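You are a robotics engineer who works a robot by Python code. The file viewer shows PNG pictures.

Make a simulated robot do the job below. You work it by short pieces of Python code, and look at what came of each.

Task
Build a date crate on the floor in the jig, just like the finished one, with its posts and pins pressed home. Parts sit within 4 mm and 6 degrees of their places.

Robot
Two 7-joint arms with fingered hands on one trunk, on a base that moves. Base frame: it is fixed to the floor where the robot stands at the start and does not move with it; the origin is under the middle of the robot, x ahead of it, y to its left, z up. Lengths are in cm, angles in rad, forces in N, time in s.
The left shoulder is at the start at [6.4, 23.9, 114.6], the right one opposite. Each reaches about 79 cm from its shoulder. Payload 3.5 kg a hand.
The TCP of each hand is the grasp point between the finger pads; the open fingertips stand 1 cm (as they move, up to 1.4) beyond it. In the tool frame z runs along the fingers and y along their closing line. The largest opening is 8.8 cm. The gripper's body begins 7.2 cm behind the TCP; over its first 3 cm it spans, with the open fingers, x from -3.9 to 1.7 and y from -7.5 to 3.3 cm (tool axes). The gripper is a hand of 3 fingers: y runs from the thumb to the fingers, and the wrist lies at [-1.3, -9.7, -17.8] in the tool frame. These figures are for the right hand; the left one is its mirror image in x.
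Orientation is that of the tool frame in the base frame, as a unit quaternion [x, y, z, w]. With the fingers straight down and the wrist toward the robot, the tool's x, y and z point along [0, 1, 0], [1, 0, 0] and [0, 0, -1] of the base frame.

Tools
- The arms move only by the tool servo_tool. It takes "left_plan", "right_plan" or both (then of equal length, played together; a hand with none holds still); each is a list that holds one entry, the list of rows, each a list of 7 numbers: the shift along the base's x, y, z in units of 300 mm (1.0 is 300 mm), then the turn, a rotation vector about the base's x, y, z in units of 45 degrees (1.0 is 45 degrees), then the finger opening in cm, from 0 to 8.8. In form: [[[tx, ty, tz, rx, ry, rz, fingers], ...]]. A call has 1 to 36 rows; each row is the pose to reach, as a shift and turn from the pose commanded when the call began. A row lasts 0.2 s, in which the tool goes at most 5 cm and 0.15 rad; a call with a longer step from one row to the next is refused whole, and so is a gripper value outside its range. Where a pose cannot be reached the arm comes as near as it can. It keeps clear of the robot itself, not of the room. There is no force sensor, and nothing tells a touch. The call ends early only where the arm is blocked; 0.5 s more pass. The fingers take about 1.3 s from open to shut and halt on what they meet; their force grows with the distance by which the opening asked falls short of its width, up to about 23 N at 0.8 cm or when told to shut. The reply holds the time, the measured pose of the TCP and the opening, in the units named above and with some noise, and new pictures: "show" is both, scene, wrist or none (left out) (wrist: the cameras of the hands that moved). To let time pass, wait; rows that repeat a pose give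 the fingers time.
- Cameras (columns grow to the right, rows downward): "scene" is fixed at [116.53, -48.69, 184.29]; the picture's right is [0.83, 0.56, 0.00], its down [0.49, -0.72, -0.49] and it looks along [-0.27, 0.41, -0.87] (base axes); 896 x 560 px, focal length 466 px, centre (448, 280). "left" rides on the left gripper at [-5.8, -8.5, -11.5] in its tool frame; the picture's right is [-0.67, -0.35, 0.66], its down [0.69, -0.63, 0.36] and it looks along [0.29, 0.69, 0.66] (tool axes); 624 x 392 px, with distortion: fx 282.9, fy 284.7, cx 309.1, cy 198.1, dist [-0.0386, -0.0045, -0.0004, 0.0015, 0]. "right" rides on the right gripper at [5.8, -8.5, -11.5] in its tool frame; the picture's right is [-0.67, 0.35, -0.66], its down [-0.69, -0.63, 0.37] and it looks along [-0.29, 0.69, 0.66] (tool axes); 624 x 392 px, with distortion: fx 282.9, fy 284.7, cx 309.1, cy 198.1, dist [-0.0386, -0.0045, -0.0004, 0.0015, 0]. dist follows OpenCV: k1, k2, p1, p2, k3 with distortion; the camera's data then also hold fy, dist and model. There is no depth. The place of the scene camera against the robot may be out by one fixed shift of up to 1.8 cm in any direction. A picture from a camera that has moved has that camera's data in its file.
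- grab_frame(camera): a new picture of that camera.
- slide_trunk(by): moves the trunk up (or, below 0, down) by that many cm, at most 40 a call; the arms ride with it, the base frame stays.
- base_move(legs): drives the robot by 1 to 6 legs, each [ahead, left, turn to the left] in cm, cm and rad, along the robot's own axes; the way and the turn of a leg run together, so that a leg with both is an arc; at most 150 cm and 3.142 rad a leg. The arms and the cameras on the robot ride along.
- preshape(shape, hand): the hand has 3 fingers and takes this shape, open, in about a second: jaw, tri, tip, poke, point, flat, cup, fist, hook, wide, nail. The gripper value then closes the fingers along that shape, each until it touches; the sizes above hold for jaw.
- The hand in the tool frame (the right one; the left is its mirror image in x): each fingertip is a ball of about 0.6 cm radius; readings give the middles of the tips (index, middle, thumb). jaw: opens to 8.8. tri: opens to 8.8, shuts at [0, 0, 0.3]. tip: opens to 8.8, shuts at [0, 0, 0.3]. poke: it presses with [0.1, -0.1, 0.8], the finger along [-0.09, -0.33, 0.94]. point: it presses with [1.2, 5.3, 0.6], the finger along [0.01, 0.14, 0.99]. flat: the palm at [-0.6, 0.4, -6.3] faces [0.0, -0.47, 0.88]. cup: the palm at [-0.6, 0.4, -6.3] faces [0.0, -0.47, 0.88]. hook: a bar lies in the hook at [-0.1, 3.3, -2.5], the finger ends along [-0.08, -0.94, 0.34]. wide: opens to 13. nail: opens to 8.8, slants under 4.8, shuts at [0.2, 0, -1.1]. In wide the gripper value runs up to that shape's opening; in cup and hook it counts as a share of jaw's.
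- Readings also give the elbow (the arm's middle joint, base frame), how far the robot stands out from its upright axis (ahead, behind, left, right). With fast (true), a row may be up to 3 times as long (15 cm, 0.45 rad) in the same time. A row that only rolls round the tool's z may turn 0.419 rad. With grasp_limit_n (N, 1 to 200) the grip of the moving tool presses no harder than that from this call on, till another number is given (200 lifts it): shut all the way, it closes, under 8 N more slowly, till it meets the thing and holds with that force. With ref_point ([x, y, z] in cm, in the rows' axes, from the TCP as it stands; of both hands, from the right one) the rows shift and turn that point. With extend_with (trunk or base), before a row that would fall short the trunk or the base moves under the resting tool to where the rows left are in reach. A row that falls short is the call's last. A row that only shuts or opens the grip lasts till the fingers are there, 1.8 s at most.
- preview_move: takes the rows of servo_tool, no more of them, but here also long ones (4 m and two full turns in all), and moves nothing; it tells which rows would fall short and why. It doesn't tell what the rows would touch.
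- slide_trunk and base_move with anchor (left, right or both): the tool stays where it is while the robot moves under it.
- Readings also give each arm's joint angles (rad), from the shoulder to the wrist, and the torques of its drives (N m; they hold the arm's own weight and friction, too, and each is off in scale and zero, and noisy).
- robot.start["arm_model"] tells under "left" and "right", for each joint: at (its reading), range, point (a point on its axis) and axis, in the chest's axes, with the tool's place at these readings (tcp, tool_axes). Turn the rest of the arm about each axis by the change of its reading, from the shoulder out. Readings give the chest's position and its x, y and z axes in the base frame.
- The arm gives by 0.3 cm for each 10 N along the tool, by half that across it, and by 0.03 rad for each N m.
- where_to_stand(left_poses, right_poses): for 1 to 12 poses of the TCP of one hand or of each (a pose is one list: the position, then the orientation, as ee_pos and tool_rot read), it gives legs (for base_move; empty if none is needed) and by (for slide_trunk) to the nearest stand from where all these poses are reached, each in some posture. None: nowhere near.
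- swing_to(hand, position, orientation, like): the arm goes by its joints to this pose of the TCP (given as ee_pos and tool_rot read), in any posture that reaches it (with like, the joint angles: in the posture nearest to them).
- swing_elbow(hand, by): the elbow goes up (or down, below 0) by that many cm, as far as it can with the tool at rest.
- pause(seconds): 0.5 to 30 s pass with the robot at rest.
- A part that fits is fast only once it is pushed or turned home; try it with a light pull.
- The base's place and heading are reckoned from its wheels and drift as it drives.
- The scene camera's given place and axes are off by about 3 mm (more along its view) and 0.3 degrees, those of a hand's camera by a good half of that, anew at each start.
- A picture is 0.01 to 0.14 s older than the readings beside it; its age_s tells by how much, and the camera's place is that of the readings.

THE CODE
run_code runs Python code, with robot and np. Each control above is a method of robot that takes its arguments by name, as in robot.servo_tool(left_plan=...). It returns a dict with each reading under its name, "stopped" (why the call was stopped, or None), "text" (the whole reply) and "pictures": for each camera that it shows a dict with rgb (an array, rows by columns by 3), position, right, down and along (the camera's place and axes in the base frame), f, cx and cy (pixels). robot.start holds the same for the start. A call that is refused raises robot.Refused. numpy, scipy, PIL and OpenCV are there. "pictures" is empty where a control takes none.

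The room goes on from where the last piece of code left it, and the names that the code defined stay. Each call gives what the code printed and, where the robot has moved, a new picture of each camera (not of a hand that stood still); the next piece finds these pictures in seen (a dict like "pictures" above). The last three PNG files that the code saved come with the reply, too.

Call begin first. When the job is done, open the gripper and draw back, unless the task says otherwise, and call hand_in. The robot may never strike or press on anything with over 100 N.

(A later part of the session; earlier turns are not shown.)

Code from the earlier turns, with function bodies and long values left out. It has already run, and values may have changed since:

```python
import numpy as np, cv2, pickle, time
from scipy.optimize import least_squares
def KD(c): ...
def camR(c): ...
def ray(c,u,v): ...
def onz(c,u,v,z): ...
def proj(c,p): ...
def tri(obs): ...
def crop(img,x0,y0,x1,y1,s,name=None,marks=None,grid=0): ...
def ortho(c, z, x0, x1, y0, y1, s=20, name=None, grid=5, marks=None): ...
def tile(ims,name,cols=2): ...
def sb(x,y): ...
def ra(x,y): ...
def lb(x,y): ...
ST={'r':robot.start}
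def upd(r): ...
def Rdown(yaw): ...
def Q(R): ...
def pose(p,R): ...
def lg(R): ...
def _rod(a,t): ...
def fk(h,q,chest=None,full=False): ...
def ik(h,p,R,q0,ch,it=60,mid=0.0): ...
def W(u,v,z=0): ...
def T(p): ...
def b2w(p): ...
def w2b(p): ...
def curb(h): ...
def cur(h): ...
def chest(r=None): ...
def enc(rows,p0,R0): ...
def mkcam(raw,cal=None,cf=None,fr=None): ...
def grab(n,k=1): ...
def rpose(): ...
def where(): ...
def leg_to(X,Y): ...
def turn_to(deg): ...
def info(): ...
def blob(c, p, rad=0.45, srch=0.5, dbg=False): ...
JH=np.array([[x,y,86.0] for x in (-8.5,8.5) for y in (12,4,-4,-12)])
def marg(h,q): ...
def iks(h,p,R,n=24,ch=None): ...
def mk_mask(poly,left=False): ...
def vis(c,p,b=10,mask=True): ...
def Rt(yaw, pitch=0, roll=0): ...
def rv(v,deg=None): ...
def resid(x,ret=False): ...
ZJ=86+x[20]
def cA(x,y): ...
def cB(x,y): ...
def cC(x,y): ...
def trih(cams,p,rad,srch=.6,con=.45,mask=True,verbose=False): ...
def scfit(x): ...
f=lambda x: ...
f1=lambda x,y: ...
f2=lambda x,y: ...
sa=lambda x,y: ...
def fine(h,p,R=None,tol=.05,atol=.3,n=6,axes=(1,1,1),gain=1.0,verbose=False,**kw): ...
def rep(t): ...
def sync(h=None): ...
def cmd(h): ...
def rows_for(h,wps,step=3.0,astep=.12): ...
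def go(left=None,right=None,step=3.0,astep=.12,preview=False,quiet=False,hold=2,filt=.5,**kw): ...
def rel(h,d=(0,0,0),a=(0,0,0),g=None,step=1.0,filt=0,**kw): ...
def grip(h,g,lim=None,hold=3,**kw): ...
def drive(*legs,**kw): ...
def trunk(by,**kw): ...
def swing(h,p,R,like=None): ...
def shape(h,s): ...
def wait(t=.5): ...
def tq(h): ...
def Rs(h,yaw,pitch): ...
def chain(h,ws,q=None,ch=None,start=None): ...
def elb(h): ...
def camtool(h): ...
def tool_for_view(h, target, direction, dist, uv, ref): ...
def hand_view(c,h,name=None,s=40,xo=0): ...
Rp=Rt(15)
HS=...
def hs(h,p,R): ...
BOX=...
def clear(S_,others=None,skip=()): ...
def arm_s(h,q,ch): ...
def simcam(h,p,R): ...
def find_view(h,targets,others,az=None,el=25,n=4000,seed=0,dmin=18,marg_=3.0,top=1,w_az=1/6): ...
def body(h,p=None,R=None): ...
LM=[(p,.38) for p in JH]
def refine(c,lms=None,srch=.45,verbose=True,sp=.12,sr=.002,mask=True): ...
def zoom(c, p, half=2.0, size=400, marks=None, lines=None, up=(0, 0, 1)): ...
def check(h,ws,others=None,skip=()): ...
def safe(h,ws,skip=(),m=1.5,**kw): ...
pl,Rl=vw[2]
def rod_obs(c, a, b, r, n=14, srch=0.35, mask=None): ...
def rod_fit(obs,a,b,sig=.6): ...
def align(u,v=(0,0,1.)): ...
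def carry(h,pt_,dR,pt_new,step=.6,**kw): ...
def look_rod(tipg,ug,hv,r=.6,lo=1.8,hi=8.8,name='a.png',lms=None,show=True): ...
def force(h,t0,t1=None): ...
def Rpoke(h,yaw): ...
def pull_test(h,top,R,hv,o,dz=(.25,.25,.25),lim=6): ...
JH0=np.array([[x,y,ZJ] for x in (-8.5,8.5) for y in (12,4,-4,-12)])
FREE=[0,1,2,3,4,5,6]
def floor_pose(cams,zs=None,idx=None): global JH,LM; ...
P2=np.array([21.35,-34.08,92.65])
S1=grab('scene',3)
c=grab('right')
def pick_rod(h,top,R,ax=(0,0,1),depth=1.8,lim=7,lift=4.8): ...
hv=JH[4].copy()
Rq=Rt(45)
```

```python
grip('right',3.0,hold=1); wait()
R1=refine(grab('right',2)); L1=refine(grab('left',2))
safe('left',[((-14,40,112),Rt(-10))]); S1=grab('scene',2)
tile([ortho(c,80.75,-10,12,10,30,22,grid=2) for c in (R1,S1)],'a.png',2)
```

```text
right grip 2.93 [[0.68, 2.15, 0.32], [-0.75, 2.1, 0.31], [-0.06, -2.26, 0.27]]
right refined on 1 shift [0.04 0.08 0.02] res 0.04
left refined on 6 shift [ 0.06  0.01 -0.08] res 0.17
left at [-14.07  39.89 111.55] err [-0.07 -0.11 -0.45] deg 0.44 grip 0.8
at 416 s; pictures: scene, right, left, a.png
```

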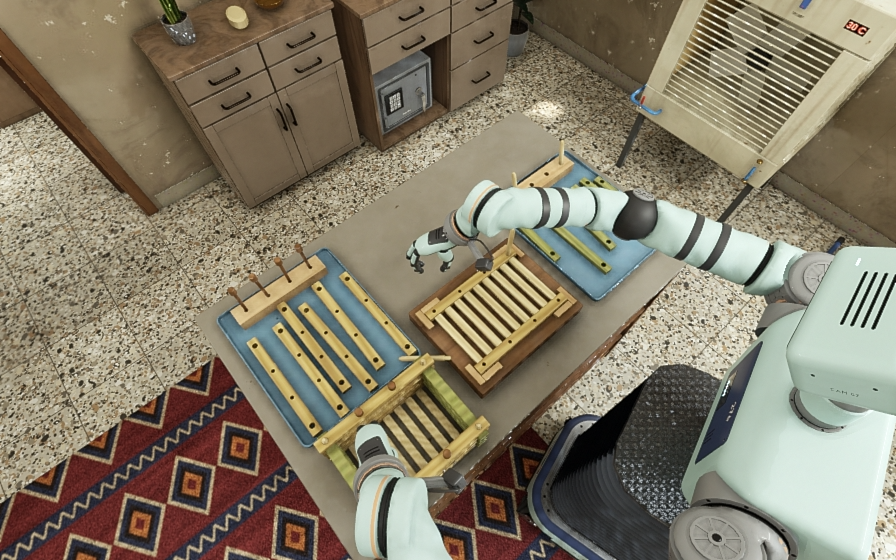

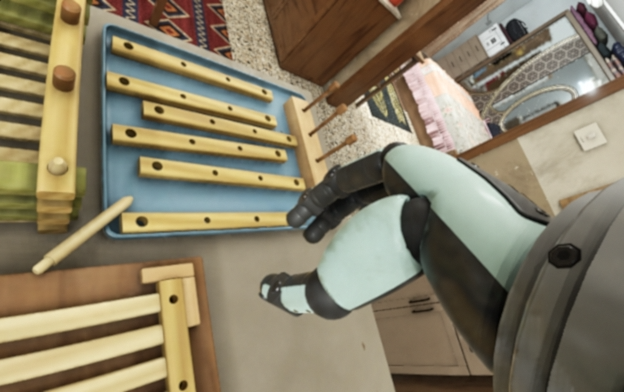

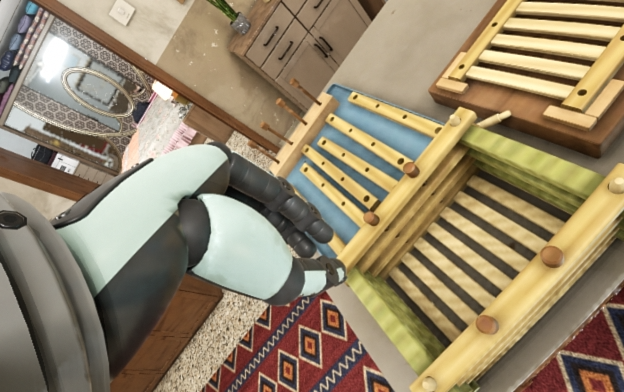

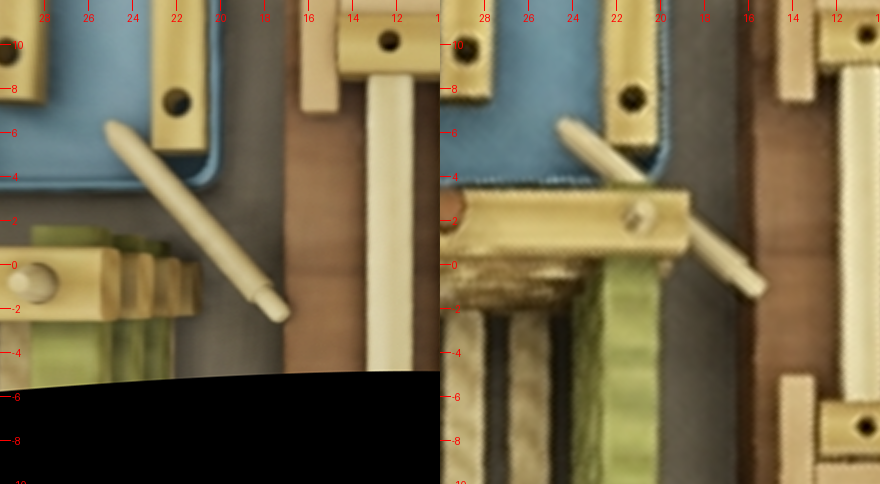

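```python
oo=lambda c,x,y:proj(c,[12-y/22,30-x/22,80.75])
ta,e1=tri([(R1,*oo(R1,283,316)),(S1,*oo(S1,323,291))]); tb,e2=tri([(R1,*oo(R1,110,126)),(S1,*oo(S1,123,123))])
print(ta,e1,tb,e2,np.linalg.norm(ta-tb))
tile([zoom(R1,(ta+tb)/2,(8,5),500,marks=[ta,tb])[0],zoom(L1,(ta+tb)/2,(8,5),500,marks=[ta,tb])[0]],'a.png')
```

```text
[-2.295 16.344 84.861] [array([-0.4,  0.3]), array([-0.2, -0. ])] [ 6.048 24.575 81.807] [array([-0.,  0.]), array([-0., -0.])] 12.111746610125468
at 416 s; pictures: a.png
```

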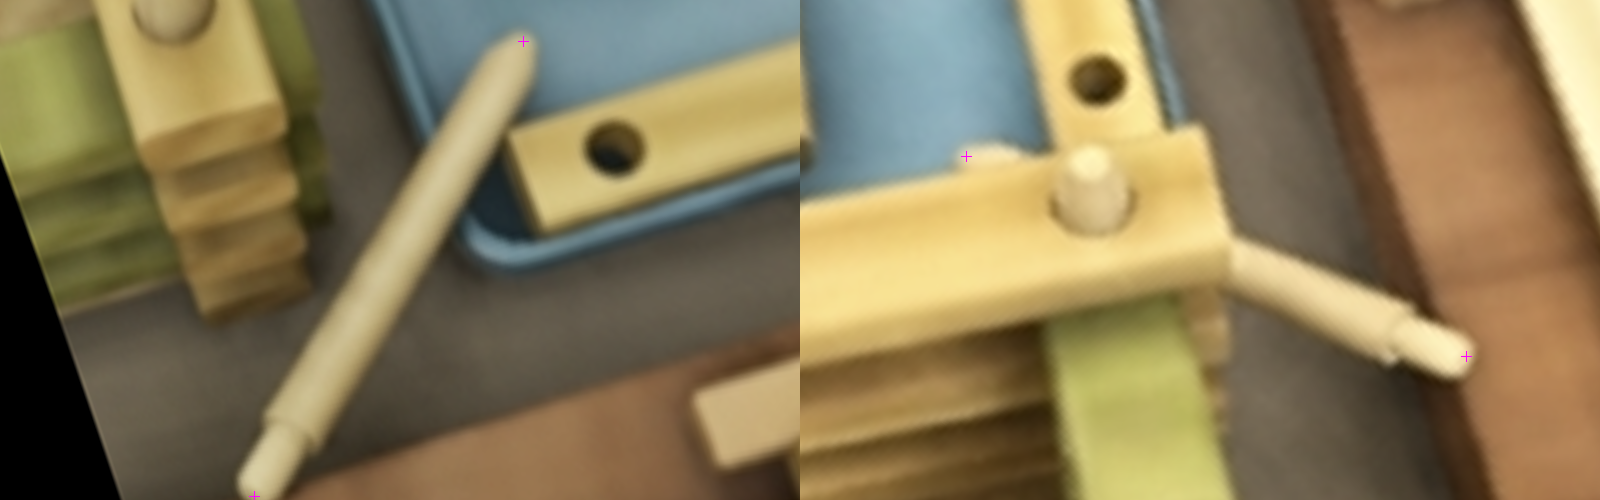

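```python
def fingers(h,g):
    d=(g-2.4)/2
    ch_=[[(0,-1.8-d,.3,.6),(0,-2.85-d*.85,-1.45,.7),(0,-3.25-d*.55,-4.3,.95),(.3,-3.2-d*.3,-6.5,1.6)],
         [(.5,1.8+d,.3,.6),(.6,2.5+d*.9,-.85,.6),(.8,3.05+d*.65,-3,.7),(1,2.6+d*.3,-6,.8)],
         [(-.9,1.8+d,.3,.6),(-1,2.9+d*.9,-.5,.55),(-1.2,3.9+d*.65,-2.8,.65),(-1.4,2.9+d*.3,-6,.8)]]
    s=[np.array(a)+(np.array(b)-np.array(a))*t for c_ in ch_ for a,b in zip(c_,c_[1:]) for t in (0,.33,.67,1)]
    s=np.r_[np.array(s),[[-1.1,0,-8.7,3.2],[-1.1,-4.3,-8.7,3.2]],HS[4:]]
    if h=='left': s[:,0]*=-1
    return s
def fs(h,p,R,g):
    s=fingers(h,g); return np.c_[s[:,:3]@R.T+p,s[:,3]]
def boxd(S_,boxes):
    m=99
    for b in boxes:
        lo=np.array(b[0::2]);hi=np.array(b[1::2]); m=min(m,(np.linalg.norm(np.maximum(np.maximum(lo-S_[:,:3],S_[:,:3]-hi),0),axis=1)-S_[:,3]).min())
    return m
OBS=[[-25,50,-60,60,0,80.5],[-12.8,12.8,-16.2,16.2,0,84],[-11.3,11.3,-15.6,15.6,0,84.8],[-9.7,9.7,-14,14,0,85.7],[-2.4,.15,20.9,49,0,91.5],[-20,.95,21.75,24.2,0,89.9],[-1.8,-.5,22.3,23.6,0,92.7],[-19.4,-17,20.9,49,0,91.5],[3.1,3.9,20,52,0,81.7],[3.1,43,19.9,20.7,0,81.7],[5,33,20.3,22.8,0,82.1],[7,35,27.6,50,0,82.1],BOX['p1']]
ua=(tb-ta)/np.linalg.norm(tb-ta); res=[]
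for h in ('left','right'):
  for sx in (1,-1):
    for s_ in np.arange(2.4,9.1,.5):
      for roll in range(-70,71,10):
        for pit in (-15,0,15):
            x=ua*sx; z=np.array([0,0,-1.]); z-=x*(z@x); z/=np.linalg.norm(z); R=np.array([x,np.cross(z,x),z]).T
            R=rv(ua,roll)@R if roll else R; R=R@rv([0,1,0],pit) if pit else R
            p=ta+ua*s_-R@[(-.1 if h=='right' else .1),0,.25]
            m=min(boxd(fs(h,p-R[:,2]*b,R,2.2),OBS) for b in (0,2,4))
            if m>.35: res.append((m,h,sx,s_,roll,pit,p,R))
res.sort(key=lambda r:-r[0]); print(len(res)); n=0; OK=[]
for m,h,sx,s_,roll,pit,p,R in res:
    if pit!=0 and n>8: continue
    q,e=ik(h,p,R,[1.3,.9,-.8,1.5,1.8,-1.5,.6],chest(),60,mid=.15)
    if e<.2 and marg(h,q)>.15:
        print(len(OK),'%.2f'%m,h,sx,s_.round(1),roll,pit,'y',R[:,1].round(2),'z',R[:,2].round(2),q.round(1),fk(h,q,chest(),True)[2][3].round(0)); n+=1; OK.append((h,p,R,s_))
    if n>25: break
```

```text
0
at 416 s; pictures: none, as the robot has not moved
```

```python
res=[]
for h in ('left','right'):
  for sx in (1,-1):
    for s_ in np.arange(1.9,11.1,.5):
      for roll in range(-80,81,10):
        for pit in (-40,-20,0,20,40):
            x=ua*sx; z=np.array([0,0,-1.]); z-=x*(z@x); z/=np.linalg.norm(z); R=np.array([x,np.cross(z,x),z]).T
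            R=rv(ua,roll)@R if roll else R; R=R@rv([0,1,0],pit) if pit else R
            p=ta+ua*s_-R@[(-.1 if h=='right' else .1),0,.25]
            S_=fs(h,p,R,2.0); ms=[boxd(S_,[b]) for b in OBS]
            res.append((min(ms),h,sx,s_,roll,pit,p,R,int(np.argmin(ms))))
res.sort(key=lambda r:-r[0])
for r in res[:25]: print('%.2f'%r[0],r[1],r[2],r[3].round(1),r[4],r[5],r[8],'y',r[7][:,1].round(2),'z',r[7][:,2].round(2))
```

```text
0.80 left -1 1.9 -40 -40 1 y [-0.65  0.43 -0.62] z [ 0.68 -0.02 -0.73]
0.72 left -1 1.9 -30 -40 2 y [-0.7   0.53 -0.48] z [ 0.59  0.05 -0.8 ]
0.70 left -1 2.4 -40 -40 4 y [-0.65  0.43 -0.62] z [ 0.68 -0.02 -0.73]
0.69 left -1 2.4 -50 -40 5 y [-0.59  0.32 -0.74] z [ 0.77 -0.07 -0.64]
0.62 left -1 2.4 -60 -40 5 y [-0.51  0.2  -0.84] z [ 0.84 -0.1  -0.53]
0.59 left -1 1.9 -50 -40 1 y [-0.59  0.32 -0.74] z [ 0.77 -0.07 -0.64]
0.58 left -1 2.4 -30 -40 4 y [-0.7   0.53 -0.48] z [ 0.59  0.05 -0.8 ]
0.54 right -1 1.9 -30 -40 2 y [-0.7   0.53 -0.48] z [ 0.59  0.05 -0.8 ]
0.51 left -1 2.4 -20 -40 4 y [-0.72  0.61 -0.33] z [ 0.5   0.12 -0.86]
0.47 left -1 2.4 -70 -40 5 y [-0.41  0.08 -0.91] z [ 0.9  -0.12 -0.42]
0.46 left -1 1.9 -20 -40 1 y [-0.72  0.61 -0.33] z [ 0.5   0.12 -0.86]
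0.37 left -1 1.9 -60 -40 1 y [-0.51  0.2  -0.84] z [ 0.84 -0.1  -0.53]
0.35 left -1 2.9 -50 -40 5 y [-0.59  0.32 -0.74] z [ 0.77 -0.07 -0.64]
0.34 left -1 2.4 -10 -40 1 y [-0.72  0.67 -0.17] z [ 0.4   0.21 -0.89]
0.32 right -1 1.9 -20 -40 1 y [-0.72  0.61 -0.33] z [ 0.5   0.12 -0.86]
0.31 left -1 2.9 -40 -40 4 y [-0.65  0.43 -0.62] z [ 0.68 -0.02 -0.73]
0.28 left -1 2.9 -60 -40 5 y [-0.51  0.2  -0.84] z [ 0.84 -0.1  -0.53]
0.24 right -1 2.4 -30 -40 4 y [-0.7   0.53 -0.48] z [ 0.59  0.05 -0.8 ]
0.22 right -1 7.9 10 40 10 y [-0.66  0.73  0.17] z [-0.67 -0.48 -0.57]
0.21 left -1 2.9 0 -40 2 y [-0.7   0.71  0.  ] z [ 0.31  0.3  -0.9 ]
0.20 right -1 7.9 0 40 5 y [-0.7   0.71  0.  ] z [-0.58 -0.57 -0.58]
0.19 right -1 7.9 10 20 5 y [-0.66  0.73  0.17] z [-0.52 -0.28 -0.81]
0.18 left -1 2.9 -30 -40 4 y [-0.7   0.53 -0.48] z [ 0.59  0.05 -0.8 ]
0.17 left -1 1.9 -10 -40 2 y [-0.72  0.67 -0.17] z [ 0.4   0.21 -0.89]
0.16 left -1 1.9 -70 -40 1 y [-0.41  0.08 -0.91] z [ 0.9  -0.12 -0.42]
at 416 s; pictures: none, as the robot has not moved
```

```python
_fingers_jaw=fingers
def fingers(h,g,sh='jaw'):
    if sh=='jaw': return _fingers_jaw(h,g)
    d=(g-2.4)/2
    ch_=[[(0,-1.8-d,.3,.6),(0,-2.85-d*.85,-1.45,.7),(0,-3.25-d*.55,-4.3,.95),(.3,-3.2-d*.3,-6.5,1.6)],
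         [(.05,1.8+d,.3,.6),(.25,2.5+d*.9,-.85,.6),(.5,3.05+d*.65,-3,.7),(1,2.6+d*.3,-6,.8)],
         [(-.75,-.3,-3.95,.6),(-.9,.2,-2.7,.55),(-1.1,2.4,-2.7,.65),(-1.4,2.4,-6,.8)]]
    s=[np.array(a)+(np.array(b)-np.array(a))*t for c_ in ch_ for a,b in zip(c_,c_[1:]) for t in (0,.33,.67,1)]
    s=np.r_[np.array(s),[[-1.1,0,-8.7,3.2],[-1.1,-4.3,-8.7,3.2]],HS[4:]]
    if h=='left': s[:,0]*=-1
    return s
def fs(h,p,R,g,sh='jaw'):
    s=fingers(h,g,sh); return np.c_[s[:,:3]@R.T+p,s[:,3]]
res=[]
for h in ('left','right'):
  for sx in (1,-1):
    for s_ in np.arange(2.2,9.1,.5):
      for roll in range(-70,71,10):
        for pit in (-50,-40,-30,-15,0,15,30,45):
            x=ua*sx; z=np.array([0,0,-1.]); z-=x*(z@x); z/=np.linalg.norm(z); R=np.array([x,np.cross(z,x),z]).T
            R=rv(ua,roll)@R if roll else R; R=R@rv([0,1,0],pit) if pit else R
            p=ta+ua*s_-R@[0,0,.25]
            m=min(boxd(fs(h,p-R[:,2]*b,R,2.0,'tip'),OBS) for b in (0,3))
            if m>.45: res.append((m,h,sx,s_,roll,pit,p,R))
res.sort(key=lambda r:-r[0]); print(len(res)); OK=[]
for m,h,sx,s_,roll,pit,p,R in res[:70]:
    for q0 in ([1.3,.9,-.8,1.5,1.8,-1.5,.6],[1.3,.9,-.8,1.5,1.5,-1.,-1.2]):
        q,e=ik(h,p,R,q0,chest(),60,mid=.15)
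        if e<.2 and marg(h,q)>.2:
            print(len(OK),'%.2f'%m,h,sx,s_.round(1),roll,pit,'y',R[:,1].round(2),'z',R[:,2].round(2),q.round(1),fk(h,q,chest(),True)[2][3].round(0)); OK.append((h,p,R,s_,q)); break
    if len(OK)>22: break
```

```text
30
0 0.99 right -1 2.2 -40 -50 y [-0.65  0.43 -0.62] z [ 0.73  0.14 -0.67] [ 1.4  0.1 -1.1  1.   1.4 -1.4 -1.1] [-14. -16. 105.]
1 0.95 left -1 2.2 -40 -40 y [-0.65  0.43 -0.62] z [ 0.68 -0.02 -0.73] [ 1.4  0.7 -1.4  1.6  1.7 -1.8 -2. ] [-27.  33. 110.]
2 0.92 left -1 2.7 -40 -50 y [-0.65  0.43 -0.62] z [ 0.73  0.14 -0.67] [ 1.3  0.6 -1.2  1.6  1.5 -2.  -1.8] [-27.  31. 105.]
3 0.90 left -1 3.2 -50 -50 y [-0.59  0.32 -0.74] z [ 0.8   0.1  -0.59] [ 1.2  0.7 -1.1  1.6  1.4 -1.9 -1.8] [-29.  33. 104.]
4 0.87 left -1 2.7 -30 -50 y [-0.7   0.53 -0.48] z [ 0.65  0.19 -0.73] [ 1.5  0.6 -1.5  1.5  1.7 -1.9 -1.8] [-24.  29. 111.]
5 0.87 right -1 2.7 -30 -50 y [-0.7   0.53 -0.48] z [ 0.65  0.19 -0.73] [ 1.4  0.1 -1.1  1.   1.4 -1.3 -1.1] [-14. -17. 104.]
6 0.75 left -1 2.7 -30 -40 y [-0.7   0.53 -0.48] z [ 0.59  0.05 -0.8 ] [ 1.5  0.6 -1.4  1.4  1.8 -1.9 -2. ] [-25.  30. 110.]
7 0.72 left -1 2.2 -50 -40 y [-0.59  0.32 -0.74] z [ 0.77 -0.07 -0.64] [ 1.1  0.7 -1.   1.7  1.5 -1.8 -2. ] [-30.  34. 104.]
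8 0.72 left -1 2.2 -30 -50 y [-0.7   0.53 -0.48] z [ 0.65  0.19 -0.73] [ 1.5  0.6 -1.5  1.5  1.7 -2.  -1.8] [-24.  29. 111.]
9 0.72 right -1 2.2 -30 -50 y [-0.7   0.53 -0.48] z [ 0.65  0.19 -0.73] [ 1.4  0.1 -1.1  1.1  1.4 -1.3 -1.1] [-14. -17. 103.]
10 0.71 left -1 3.2 -40 -50 y [-0.65  0.43 -0.62] z [ 0.73  0.14 -0.67] [ 1.3  0.6 -1.2  1.5  1.5 -2.  -1.8] [-27.  31. 105.]
11 0.71 left -1 2.2 -30 -40 y [-0.7   0.53 -0.48] z [ 0.59  0.05 -0.8 ] [ 1.5  0.6 -1.4  1.5  1.8 -1.9 -2. ] [-25.  30. 111.]
12 0.71 right -1 2.2 -30 -40 y [-0.7   0.53 -0.48] z [ 0.59  0.05 -0.8 ] [ 1.4  0.  -1.   0.8  1.6 -1.4 -1. ] [-15. -14. 105.]
13 0.70 right -1 2.7 -40 -50 y [-0.65  0.43 -0.62] z [ 0.73  0.14 -0.67] [ 1.4  0.1 -1.1  1.   1.4 -1.3 -1.1] [-14. -15. 105.]
14 0.68 left -1 2.2 -40 -50 y [-0.65  0.43 -0.62] z [ 0.73  0.14 -0.67] [ 1.3  0.6 -1.2  1.6  1.6 -2.1 -1.8] [-27.  31. 105.]
15 0.62 left -1 2.7 -20 -50 y [-0.72  0.61 -0.33] z [ 0.57  0.26 -0.78] [ 1.6  0.5 -1.6  1.3  1.9 -2.1 -1.9] [-23.  26. 111.]
16 0.62 right -1 2.7 -20 -50 y [-0.72  0.61 -0.33] z [ 0.57  0.26 -0.78] [ 1.3  0.2 -1.   1.   1.5 -1.2 -1.2] [-14. -18. 102.]
17 0.61 left -1 2.7 -20 -40 y [-0.72  0.61 -0.33] z [ 0.5   0.12 -0.86] [ 1.5  0.5 -1.5  1.3  1.9 -2.  -2.1] [-23.  27. 111.]
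18 0.61 left -1 2.7 -40 -40 y [-0.65  0.43 -0.62] z [ 0.68 -0.02 -0.73] [ 1.4  0.7 -1.3  1.6  1.7 -1.8 -2. ] [-27.  33. 109.]
19 0.60 left -1 2.2 -60 -40 y [-0.51  0.2  -0.84] z [ 0.84 -0.1  -0.53] [ 1.1  0.8 -1.   1.8  1.3 -1.6 -2. ] [-32.  36. 103.]
20 0.60 left -1 2.7 -50 -50 y [-0.59  0.32 -0.74] z [ 0.8   0.1  -0.59] [ 1.2  0.7 -1.2  1.7  1.4 -1.9 -1.8] [-29.  33. 105.]
21 0.59 right -1 3.2 -30 -50 y [-0.7   0.53 -0.48] z [ 0.65  0.19 -0.73] [ 1.4  0.1 -1.1  1.   1.4 -1.3 -1.1] [-14. -16. 104.]
22 0.56 left -1 3.2 -30 -50 y [-0.7   0.53 -0.48] z [ 0.65  0.19 -0.73] [ 1.5  0.6 -1.5  1.4  1.7 -1.9 -1.9] [-24.  29. 111.]
at 416 s; pictures: none, as the robot has not moved
```

```python
def rod_fit(obs,a,b,sig=.6):
    a=np.array(a,float);b=np.array(b,float); rays=[ray(c,*uv) for c,uv,*_ in obs]; u0=(b-a)/np.linalg.norm(b-a)
    E=align(u0).T[:,:2] if u0[2]>-.9 else np.eye(3)[:,:2]
    def ends(x): return a+E@x[:2],b+E@x[2:]
    def f(x):
        A,B=ends(x); u=B-A; e=[]
        for o,d in rays:
            n=np.cross(u,d); e.append((A-o)@n/np.linalg.norm(n))
        return np.r_[np.array(e)/.03,x/sig]
    s=least_squares(f,np.zeros(4),loss='cauchy'); return (*ends(s.x),s.fun[:-4]*.03)
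h,pg,Rg,s_,qg=OK[5]
shape('right','tip'); grip('right',2.2,hold=1)
ws=[((2,10,104),Rt(100)),(pg-Rg[:,2]*5+[0,0,12],Rg),(pg-Rg[:,2]*5,Rg)]
print(check('right',ws,body('left')))
go(right=ws,preview=True)
go(right=ws[:2]); print(elb('right'),ST['r']['right_joint angles'])
go(right=ws[2:],step=1.5); print(elb('right'),ST['r']['right_joint angles']); wait()
R2=grab('right',2); crop(R2,120,130,400,392,3,'a.png',marks=[proj(R2,ta),proj(R2,tb),proj(R2,ta+ua*s_)])
```

```text
right tip 8.19 [[0.04, 4.96, 0.18], [-0.83, -0.23, -3.68], [0.03, -4.89, 0.09]]
right grip 2.26 [[0.04, 1.35, 0.31], [-0.8, -0.3, -4.03], [0.07, -1.57, 0.21]]
(np.float64(-0.47774250799858375), np.float64(9.84292773134625), np.float64(0.5418229137165329), np.float64(0.04027718602503784))
every row is in reach
right at [-4.01 17.17 99.84] err [-0.14  0.01 -0.18] deg 0.37 grip 2.3
[-13.3 -16.3 109. ] [1.482, 0.194, -0.813, 1.295, 1.625, -1.738, -0.801]
right at [-3.8  17.08 88.2 ] err [ 0.07 -0.09  0.18] deg 0.25 grip 2.3
[-15.4 -16.9 102.3] [1.278, 0.145, -0.899, 1.237, 1.388, -1.51, -0.967]
at 426 s; pictures: scene, right, a.png
```

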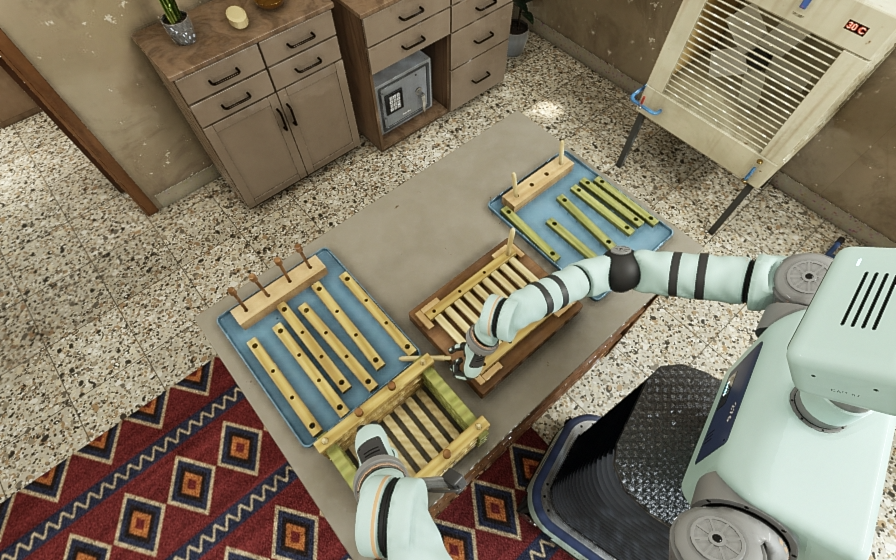

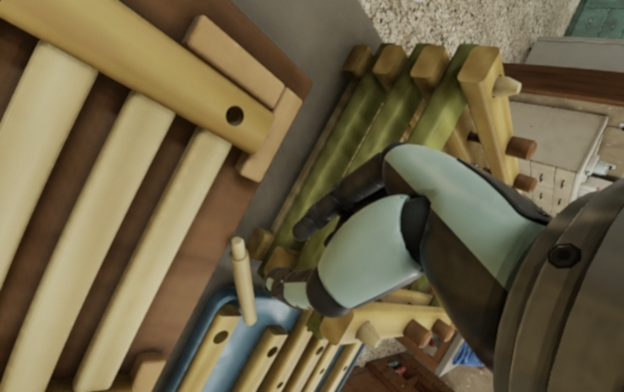

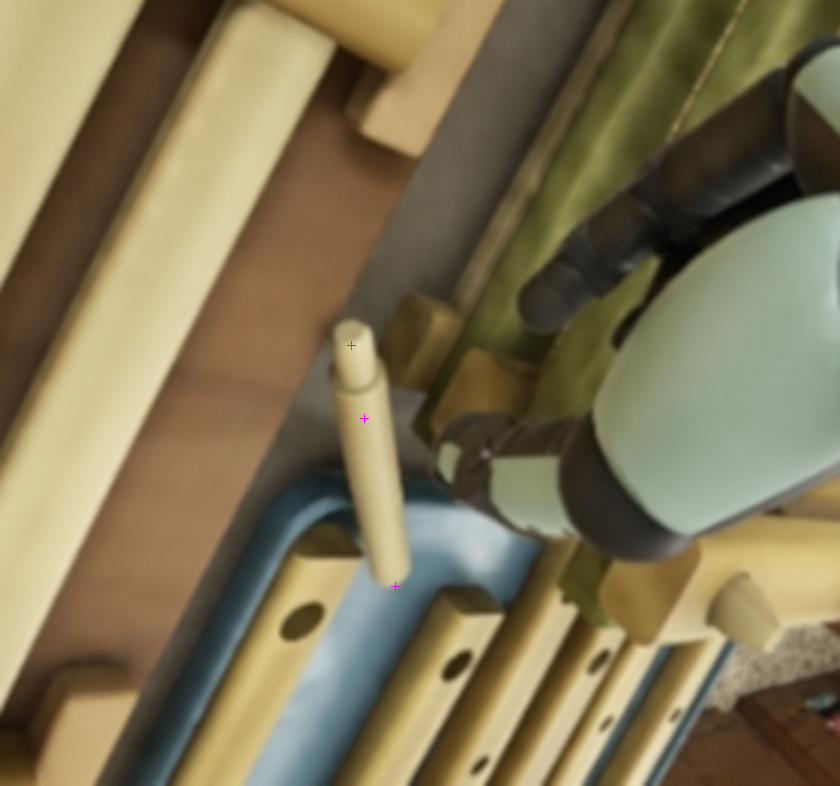

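```python
R2=refine(R2)
a=ta+ua*2;b=ta+ua*9
ob=rod_obs(R1,a,b,.6)+rod_obs(R2,a,b,.6)+rod_obs(L1,a,ta+ua*4,.6,n=6)
A,B,res=rod_fit(ob,a,b); print(A-a,B-b,res.round(2))
ua2=(B-A)/np.linalg.norm(B-A); gpt=A+ua2*.75
corr=R2['tool'][0]-mkcam(R2['raw'])['tool'][0]
pg=gpt-Rg@[0,0,.22]
go(right=[(pg-Rg[:,2]*2,Rg)],step=.8); go(right=[(pg,Rg)],step=.5); wait()
R3=refine(grab('right',2)); print('post in tool',R3['tool'][1].T@(gpt-R3['tool'][0]))
crop(R3,210,160,360,340,4,'a.png',marks=[proj(R3,gpt),proj(R3,A-ua2*2)])
```

```text
right refined on 1 shift [ 0.25 -0.01 -0.02] res 0.02
[ 0.005 -0.08  -0.201] [-0.2   -0.062 -0.713] [-0.1  -0.09 -0.07 -0.06 -0.07 -0.04 -0.04 -0.04 -0.01 -0.02  0.01  0.   -0.    0.01  0.02  0.01  0.01  0.    0.01  0.02  0.01  0.01  0.01  0.    0.01  0.
 -0.01 -0.01 -0.03  0.01  0.05  0.09  0.11  0.15]
right at [-1.83 17.7  85.56] err [ 0.04 -0.    0.02] deg 0.19 grip 2.3
right at [-0.62 18.01 84.07] err [-0.06 -0.08 -0.  ] deg 0.19 grip 2.3
right refined on 1 shift [ 0.37  0.02 -0.05] res 0.02
post in tool [ 0.014  0.209 -0.001]
at 430 s; pictures: scene, right, a.png
```

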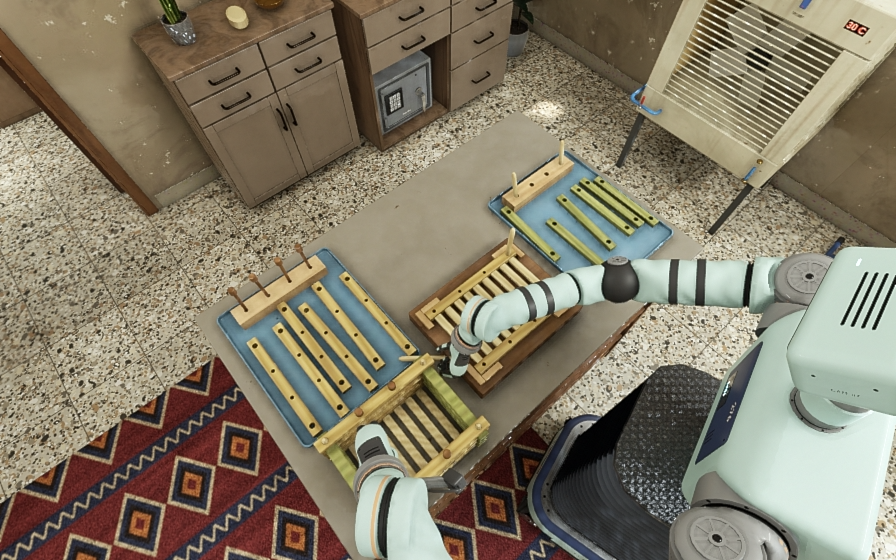

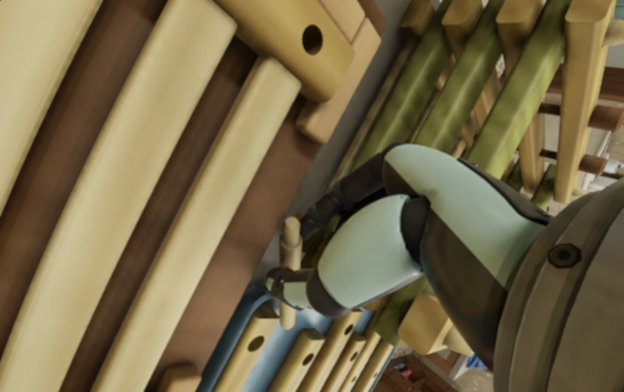

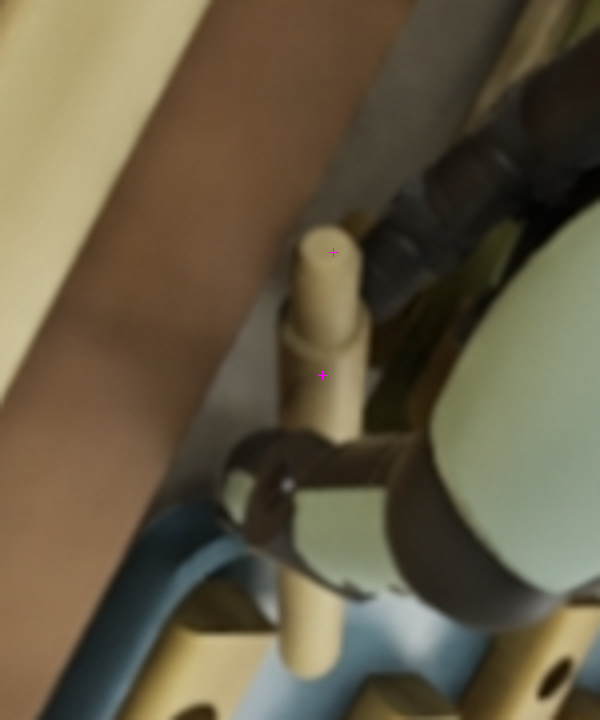

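```python
rel('right',Rg@[0,.12,-.12]); grip('right',0,lim=5,hold=10); wait(.8); print(ST['r']['right_grip_width'],ST['r']['right_fingertips'])
R4=grab('right',2); crop(R4,210,160,360,340,4,'a.png')
```

```text
right at [-0.73 18.22 83.98] err [ 0.03  0.13 -0.12] deg 0.09 grip 2.3
right grip 0.39 [[0.09, 0.81, 0.4], [-0.69, -0.33, -4.69], [0.01, -1.1, 0.33]]
0.39 [[0.09, 0.81, 0.4], [-0.69, -0.33, -4.69], [0.01, -1.1, 0.33]]
at 434 s; pictures: scene, right, a.png
```

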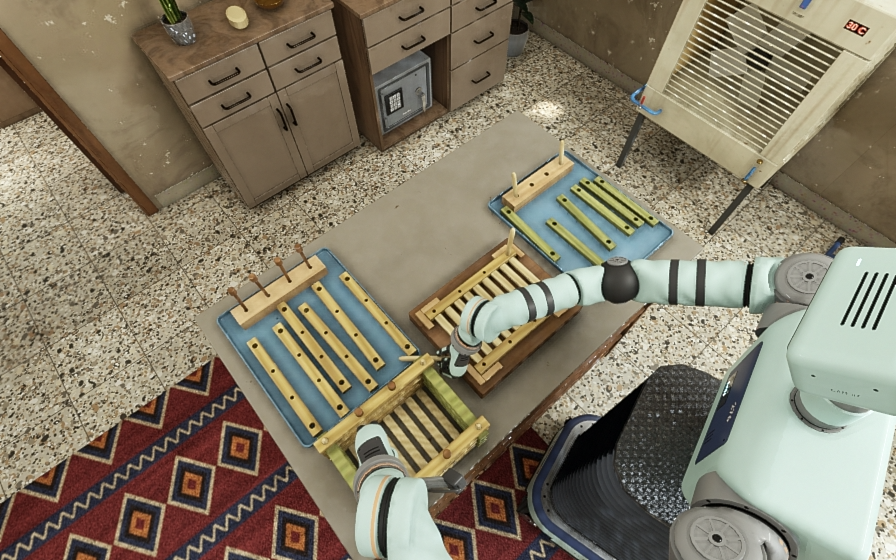

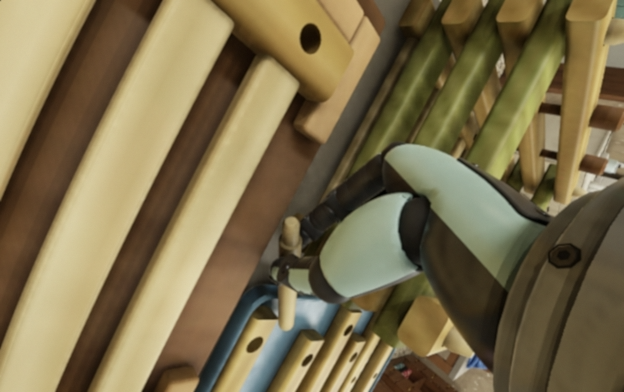

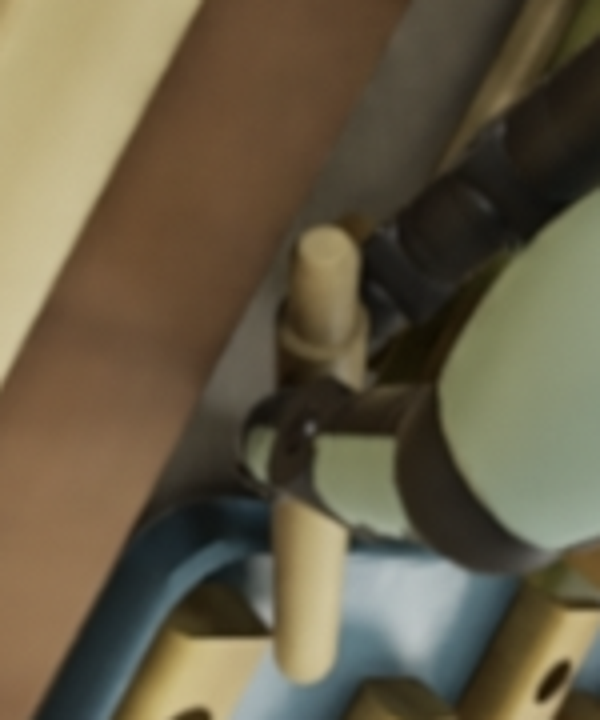

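```python
rel('right',(0.2,-0.2,1.5),step=.3); print(ST['r']['right_fingertips']); c1=grab('right')
rel('right',(1.2,-1.5,4),step=.6); print(ST['r']['right_fingertips']); c2=grab('right')
tile([crop(c_,210,160,360,340,3) for c_ in (c1,c2)],'a.png')
```

```text
right at [-0.65 17.98 85.57] err [-0.1   0.09 -0.03] deg 0.09 grip 0.38
[[0.09, 0.81, 0.4], [-0.69, -0.33, -4.69], [0.01, -1.1, 0.33]]
right at [ 0.57 16.42 89.58] err [-0.08  0.03 -0.02] deg 0.19 grip 0.5
[[0.09, 0.81, 0.4], [-0.7, -0.22, -4.65], [0.01, -1.1, 0.33]]
at 438 s; pictures: scene, right, a.png
```

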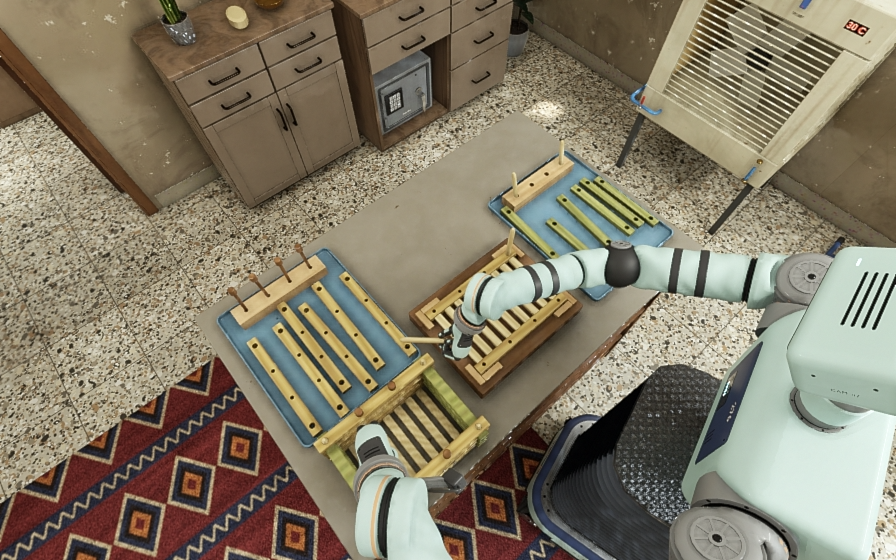

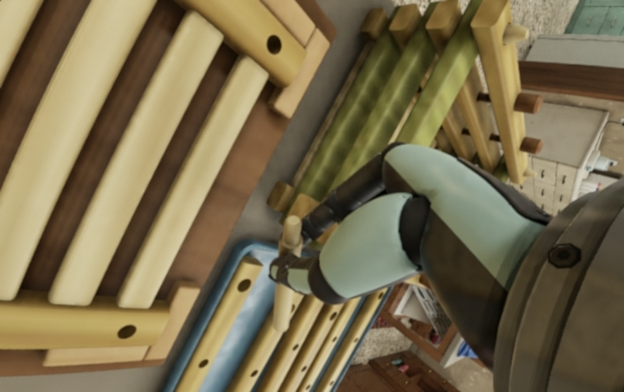

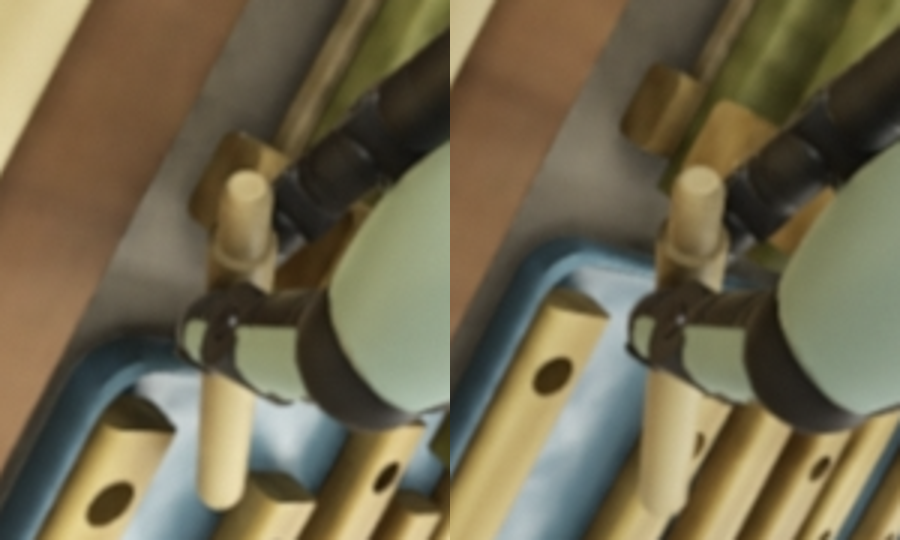

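```python
dT=Rg.T@ua2; oT=np.array([0.03,-.15,.35]); print(dT)
rs=np.random.RandomState(1); ch=chest(); pR,RR0=cmd('right'); qR0=np.array(ST['r']['right_joint angles']); C=[]
shL=fk('left',np.zeros(7),ch,True)[2][1]; shR=fk('right',np.zeros(7),ch,True)[2][1]
for i in range(30000):
    az=np.radians(rs.uniform(50,150)); el=np.radians(rs.uniform(-10,45)); d=np.array([np.cos(az)*np.cos(el),np.sin(az)*np.cos(el),np.sin(el)])
    g=np.array([rs.uniform(-8,18),rs.uniform(-8,12),rs.uniform(89,100)])
    Rr=rv(d,rs.uniform(-80,80))@align(RR0@dT,d)@RR0; pr=g-Rr@oT
    top=g+d*9.3; Rl_=rv(d,rs.uniform(-50,50))@Rs('left',np.degrees(az)+180,np.degrees(el)); pl_=top-d*2.0
    A=hs('right',pr,Rr); B=hs('left',pl_,Rl_)
    if np.linalg.norm(A[5,:3]-shR)>55 or np.linalg.norm(B[5,:3]-shL)>55: continue
    m=min(clear(A),clear(B),clear(A[1:],B[1:]))
    if m>2.5: C.append((g[2]+np.degrees(np.linalg.norm(lg(Rr@RR0.T)))/15-np.degrees(el)/10,m,g,d,pr,Rr,pl_,Rl_))
C.sort(key=lambda c:c[0]); print(len(C)); HO=[]
for s,m,g,d,pr,Rr,pl_,Rl_ in C[:60]:
    q1,e1=ik('right',pr,Rr,qR0,ch,60,mid=.15); q2,e2=ik('left',pl_,Rl_,[1.,.8,-.6,1.7,1.,-1.,1.],ch,60,mid=.15)
    if max(e1,e2)<.2 and min(marg('right',q1),marg('left',q2))>.3:
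        ma=min(clear(arm_s('right',q1,ch),skip=('chest',)),clear(arm_s('left',q2,ch),skip=('chest',)))
        if ma<3: continue
        print(len(HO),'m %.1f %.1f'%(m,ma),g.round(1),d.round(2),'rot %.0f'%np.degrees(np.linalg.norm(lg(Rr@RR0.T))),q1.round(1),q2.round(1)); HO.append((g,d,pr,Rr,pl_,Rl_))
    if len(HO)>7: break
```

```text
[-0.599  0.057  0.798]
1188
0 m 3.6 5.5 [-5.3 -6.  93.1] [0.35 0.78 0.52] rot 54 [ 0.4  0.9 -0.4  2.1  1.8 -0.7 -2.4] [ 1.2  0.6 -0.7  1.5  1.9 -1.4  1.6]
1 m 2.9 5.0 [-4.7 -3.8 93.3] [0.3  0.78 0.54] rot 56 [ 0.5  0.9 -0.5  2.1  1.7 -0.6 -2.4] [ 1.   0.6 -0.7  1.6  1.9 -1.2  1.1]
2 m 3.7 3.3 [-1.5 -3.9 93.1] [0.3  0.84 0.45] rot 51 [ 0.5  0.8 -0.4  2.   1.8 -0.9 -2.3] [ 1.1  0.5 -0.6  1.4  2.  -1.2  1.1]
3 m 3.3 3.9 [-6.3 -1.8 93. ] [0.2  0.88 0.43] rot 54 [ 0.6  0.9 -0.6  2.1  1.6 -0.8 -2.2] [ 0.9  0.7 -0.6  1.7  1.8 -1.1  1.3]
4 m 3.0 6.5 [ 1.3 10.7 93.2] [0.2  0.85 0.49] rot 57 [ 0.9  0.6 -0.9  1.7  1.4 -0.6 -2.3] [ 1.1  0.7 -0.6  1.2  2.1 -1.5  1.4]
5 m 2.6 4.0 [-4.4  2.2 93.4] [0.42 0.83 0.35] rot 46 [ 0.6  0.6 -0.5  2.   1.7 -1.  -1.9] [ 1.1  0.6 -0.6  1.3  2.2 -1.6  1.5]
6 m 5.1 4.5 [-4.  -5.1 93.8] [0.52 0.75 0.41] rot 45 [ 0.5  0.9 -0.5  2.2  1.4 -0.7 -1.8] [ 1.2  0.4 -0.6  1.1  2.2 -1.5  1. ]
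7 m 3.5 3.0 [-6.9 -7.6 92.9] [0.53 0.78 0.33] rot 54 [ 0.3  0.7 -0.2  2.   2.2 -1.2 -1.9] [ 1.1  0.4 -0.7  1.3  2.1 -1.5  1.2]
at 438 s; pictures: none, as the robot has not moved
```

```python
g,d,pr,Rr,pl_,Rl_=HO[5]
ws=[((1,8,95),cmd('right')[1]),(pr,Rr)]; print(check('right',ws,body('left')))
go(right=ws[:1],step=1); print(ST['r']['right_fingertips'])
go(right=ws[1:],step=.8,astep=.04); print(ST['r']['right_fingertips'],elb('right'))
shape('left','tri'); grip('left',3.2,hold=1)
ws=[(pl_+d*7+[-4,4,10],Rl_),(pl_+d*7,Rl_)]; print(check('left',ws,body('right'))); 
safe('left',ws); print(elb('left'),ST['r']['left_joint angles']); wait()
R1=refine(grab('right',2)); L1=refine(grab('left',2)); S1=grab('scene',2)
top=g+d*9.4; tile([zoom(c,g+d*4,(8,5),400,marks=[top,g,g-d*2.7])[0] for c in (R1,L1,S1)],'a.png',3)
```

```text
(np.float64(2.817189663564258), np.float64(1.7623056585957357), np.float64(0.550196555838991), np.float64(0.008384345019975039))
right at [ 1.03  8.18 95.14] err [0.03 0.18 0.14] deg 0.11 grip 0.49
[[0.09, 0.81, 0.4], [-0.7, -0.22, -4.65], [0.01, -1.1, 0.33]]
right at [-4.81  1.86 93.27] err [-0.06 -0.14 -0.19] deg 0.55 grip 0.29
[[0.09, 0.81, 0.4], [-0.7, -0.22, -4.65], [0.12, -1.17, 0.34]] [-23.7 -37.   90.7]
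left tri 8.48 [[-0.66, 4.76, 0.21], [0.77, 4.84, 0.42], [0.02, -4.92, 0.16]]
left grip 3.13 [[-0.73, 2.2, 0.21], [0.75, 2.18, 0.38], [0.01, -2.19, 0.38]]
(np.float64(4.474181577931639), np.float64(12.24781107373417), np.float64(0.05327565612960106), np.float64(0.0026576280226090145))
left at [ 1.74 14.35 98.71] err [0.1  0.25 0.3 ] deg 0.25 grip 3.19
[-27.1  33.2 109.9] [1.384, 0.646, -0.906, 0.824, 2.552, -1.698, 1.234]
right refined on 2 shift [0.33 0.14 0.02] res 0.04
left refined on 3 shift [-0.07  0.12  0.06] res 0.16
at 453 s; pictures: scene, right, left, a.png
```

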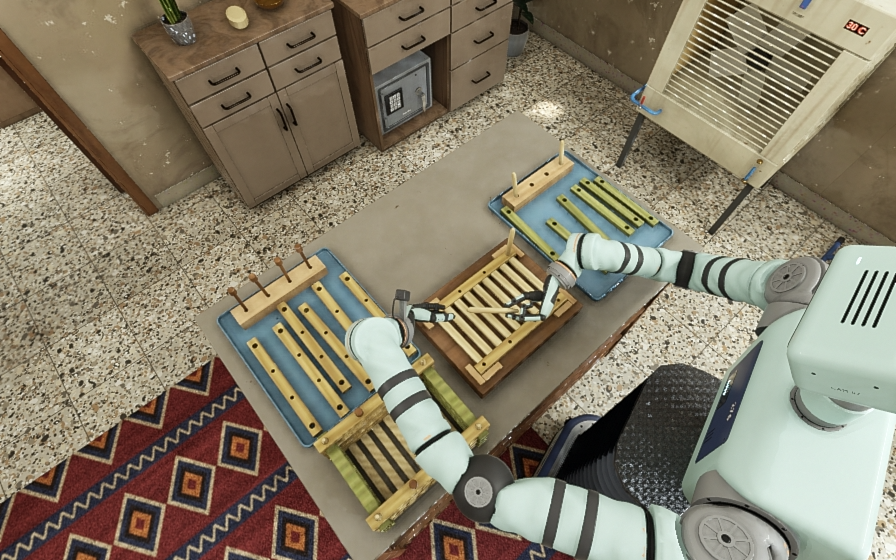

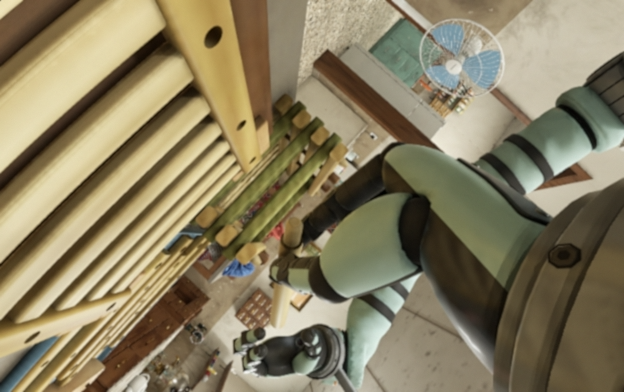

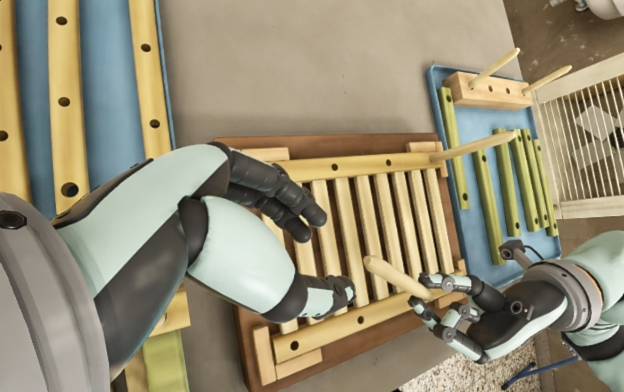

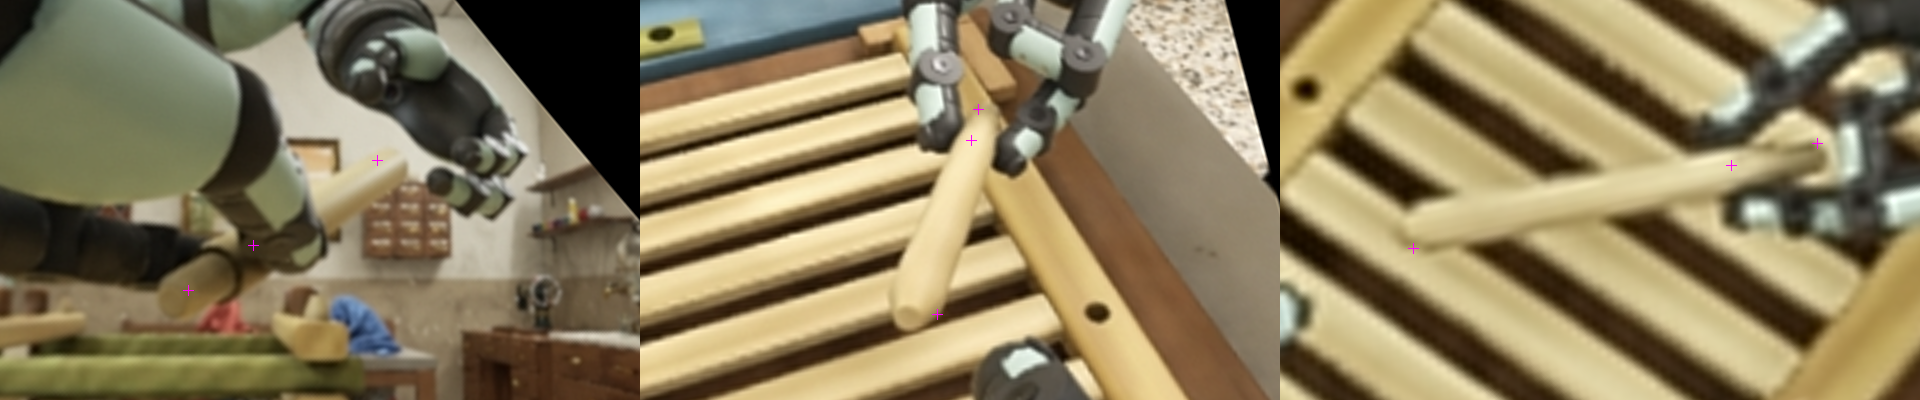

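```python
fz=[zoom(c,g+d*4,(8,5),400)[1] for c in (R1,L1,S1)]
top,e=tri([(R1,*fz[0](396,161)),(L1,*fz[1](269,316)),(S1,*fz[2](124,231))]); print(top,e)
ten,e=tri([(R1,*fz[0](176,300)),(S1,*fz[2](545,156))]); print(ten,e,np.linalg.norm(top-ten))
d2=(top-ten)/np.linalg.norm(top-ten); print(d2,d)
Rl2=align(d,d2)@Rl_; off=L1['tool'][0]-mkcam(L1['raw'])['tool'][0]
pl2=top-d2*2.2-off
go(left=[(pl2+d2*4,Rl2)],step=1); go(left=[(pl2,Rl2)],step=.7); wait()
L1=refine(grab('left',2)); print('top in tool',L1['tool'][1].T@(top-L1['tool'][0]))
crop(L1,260,170,440,340,4,'a.png',marks=[proj(L1,top),proj(L1,L1['tool'][0]+L1['tool'][1]@[0,0,.3])])
```

```text
[ 0.086  9.767 96.598] [array([ 0.2, -0.6]), array([ 0.4, -0.3]), array([-0.1, -0.1])]
[-5.849  0.031 92.243] [array([ 0.8, -1.4]), array([-0.2, -0.2])] 12.20517770342681
[0.486 0.798 0.357] [0.425 0.834 0.353]
left at [ 1.28 11.13 97.24] err [0.25 0.04 0.06] deg 0.29 grip 3.19
left at [-0.77  7.84 95.72] err [ 0.14 -0.05 -0.04] deg 0.33 grip 3.19
left refined on 4 shift [ 0.07  0.11 -0.01] res 0.46
top in tool [ 0.123 -0.287 -2.145]
at 457 s; pictures: scene, left, a.png
```

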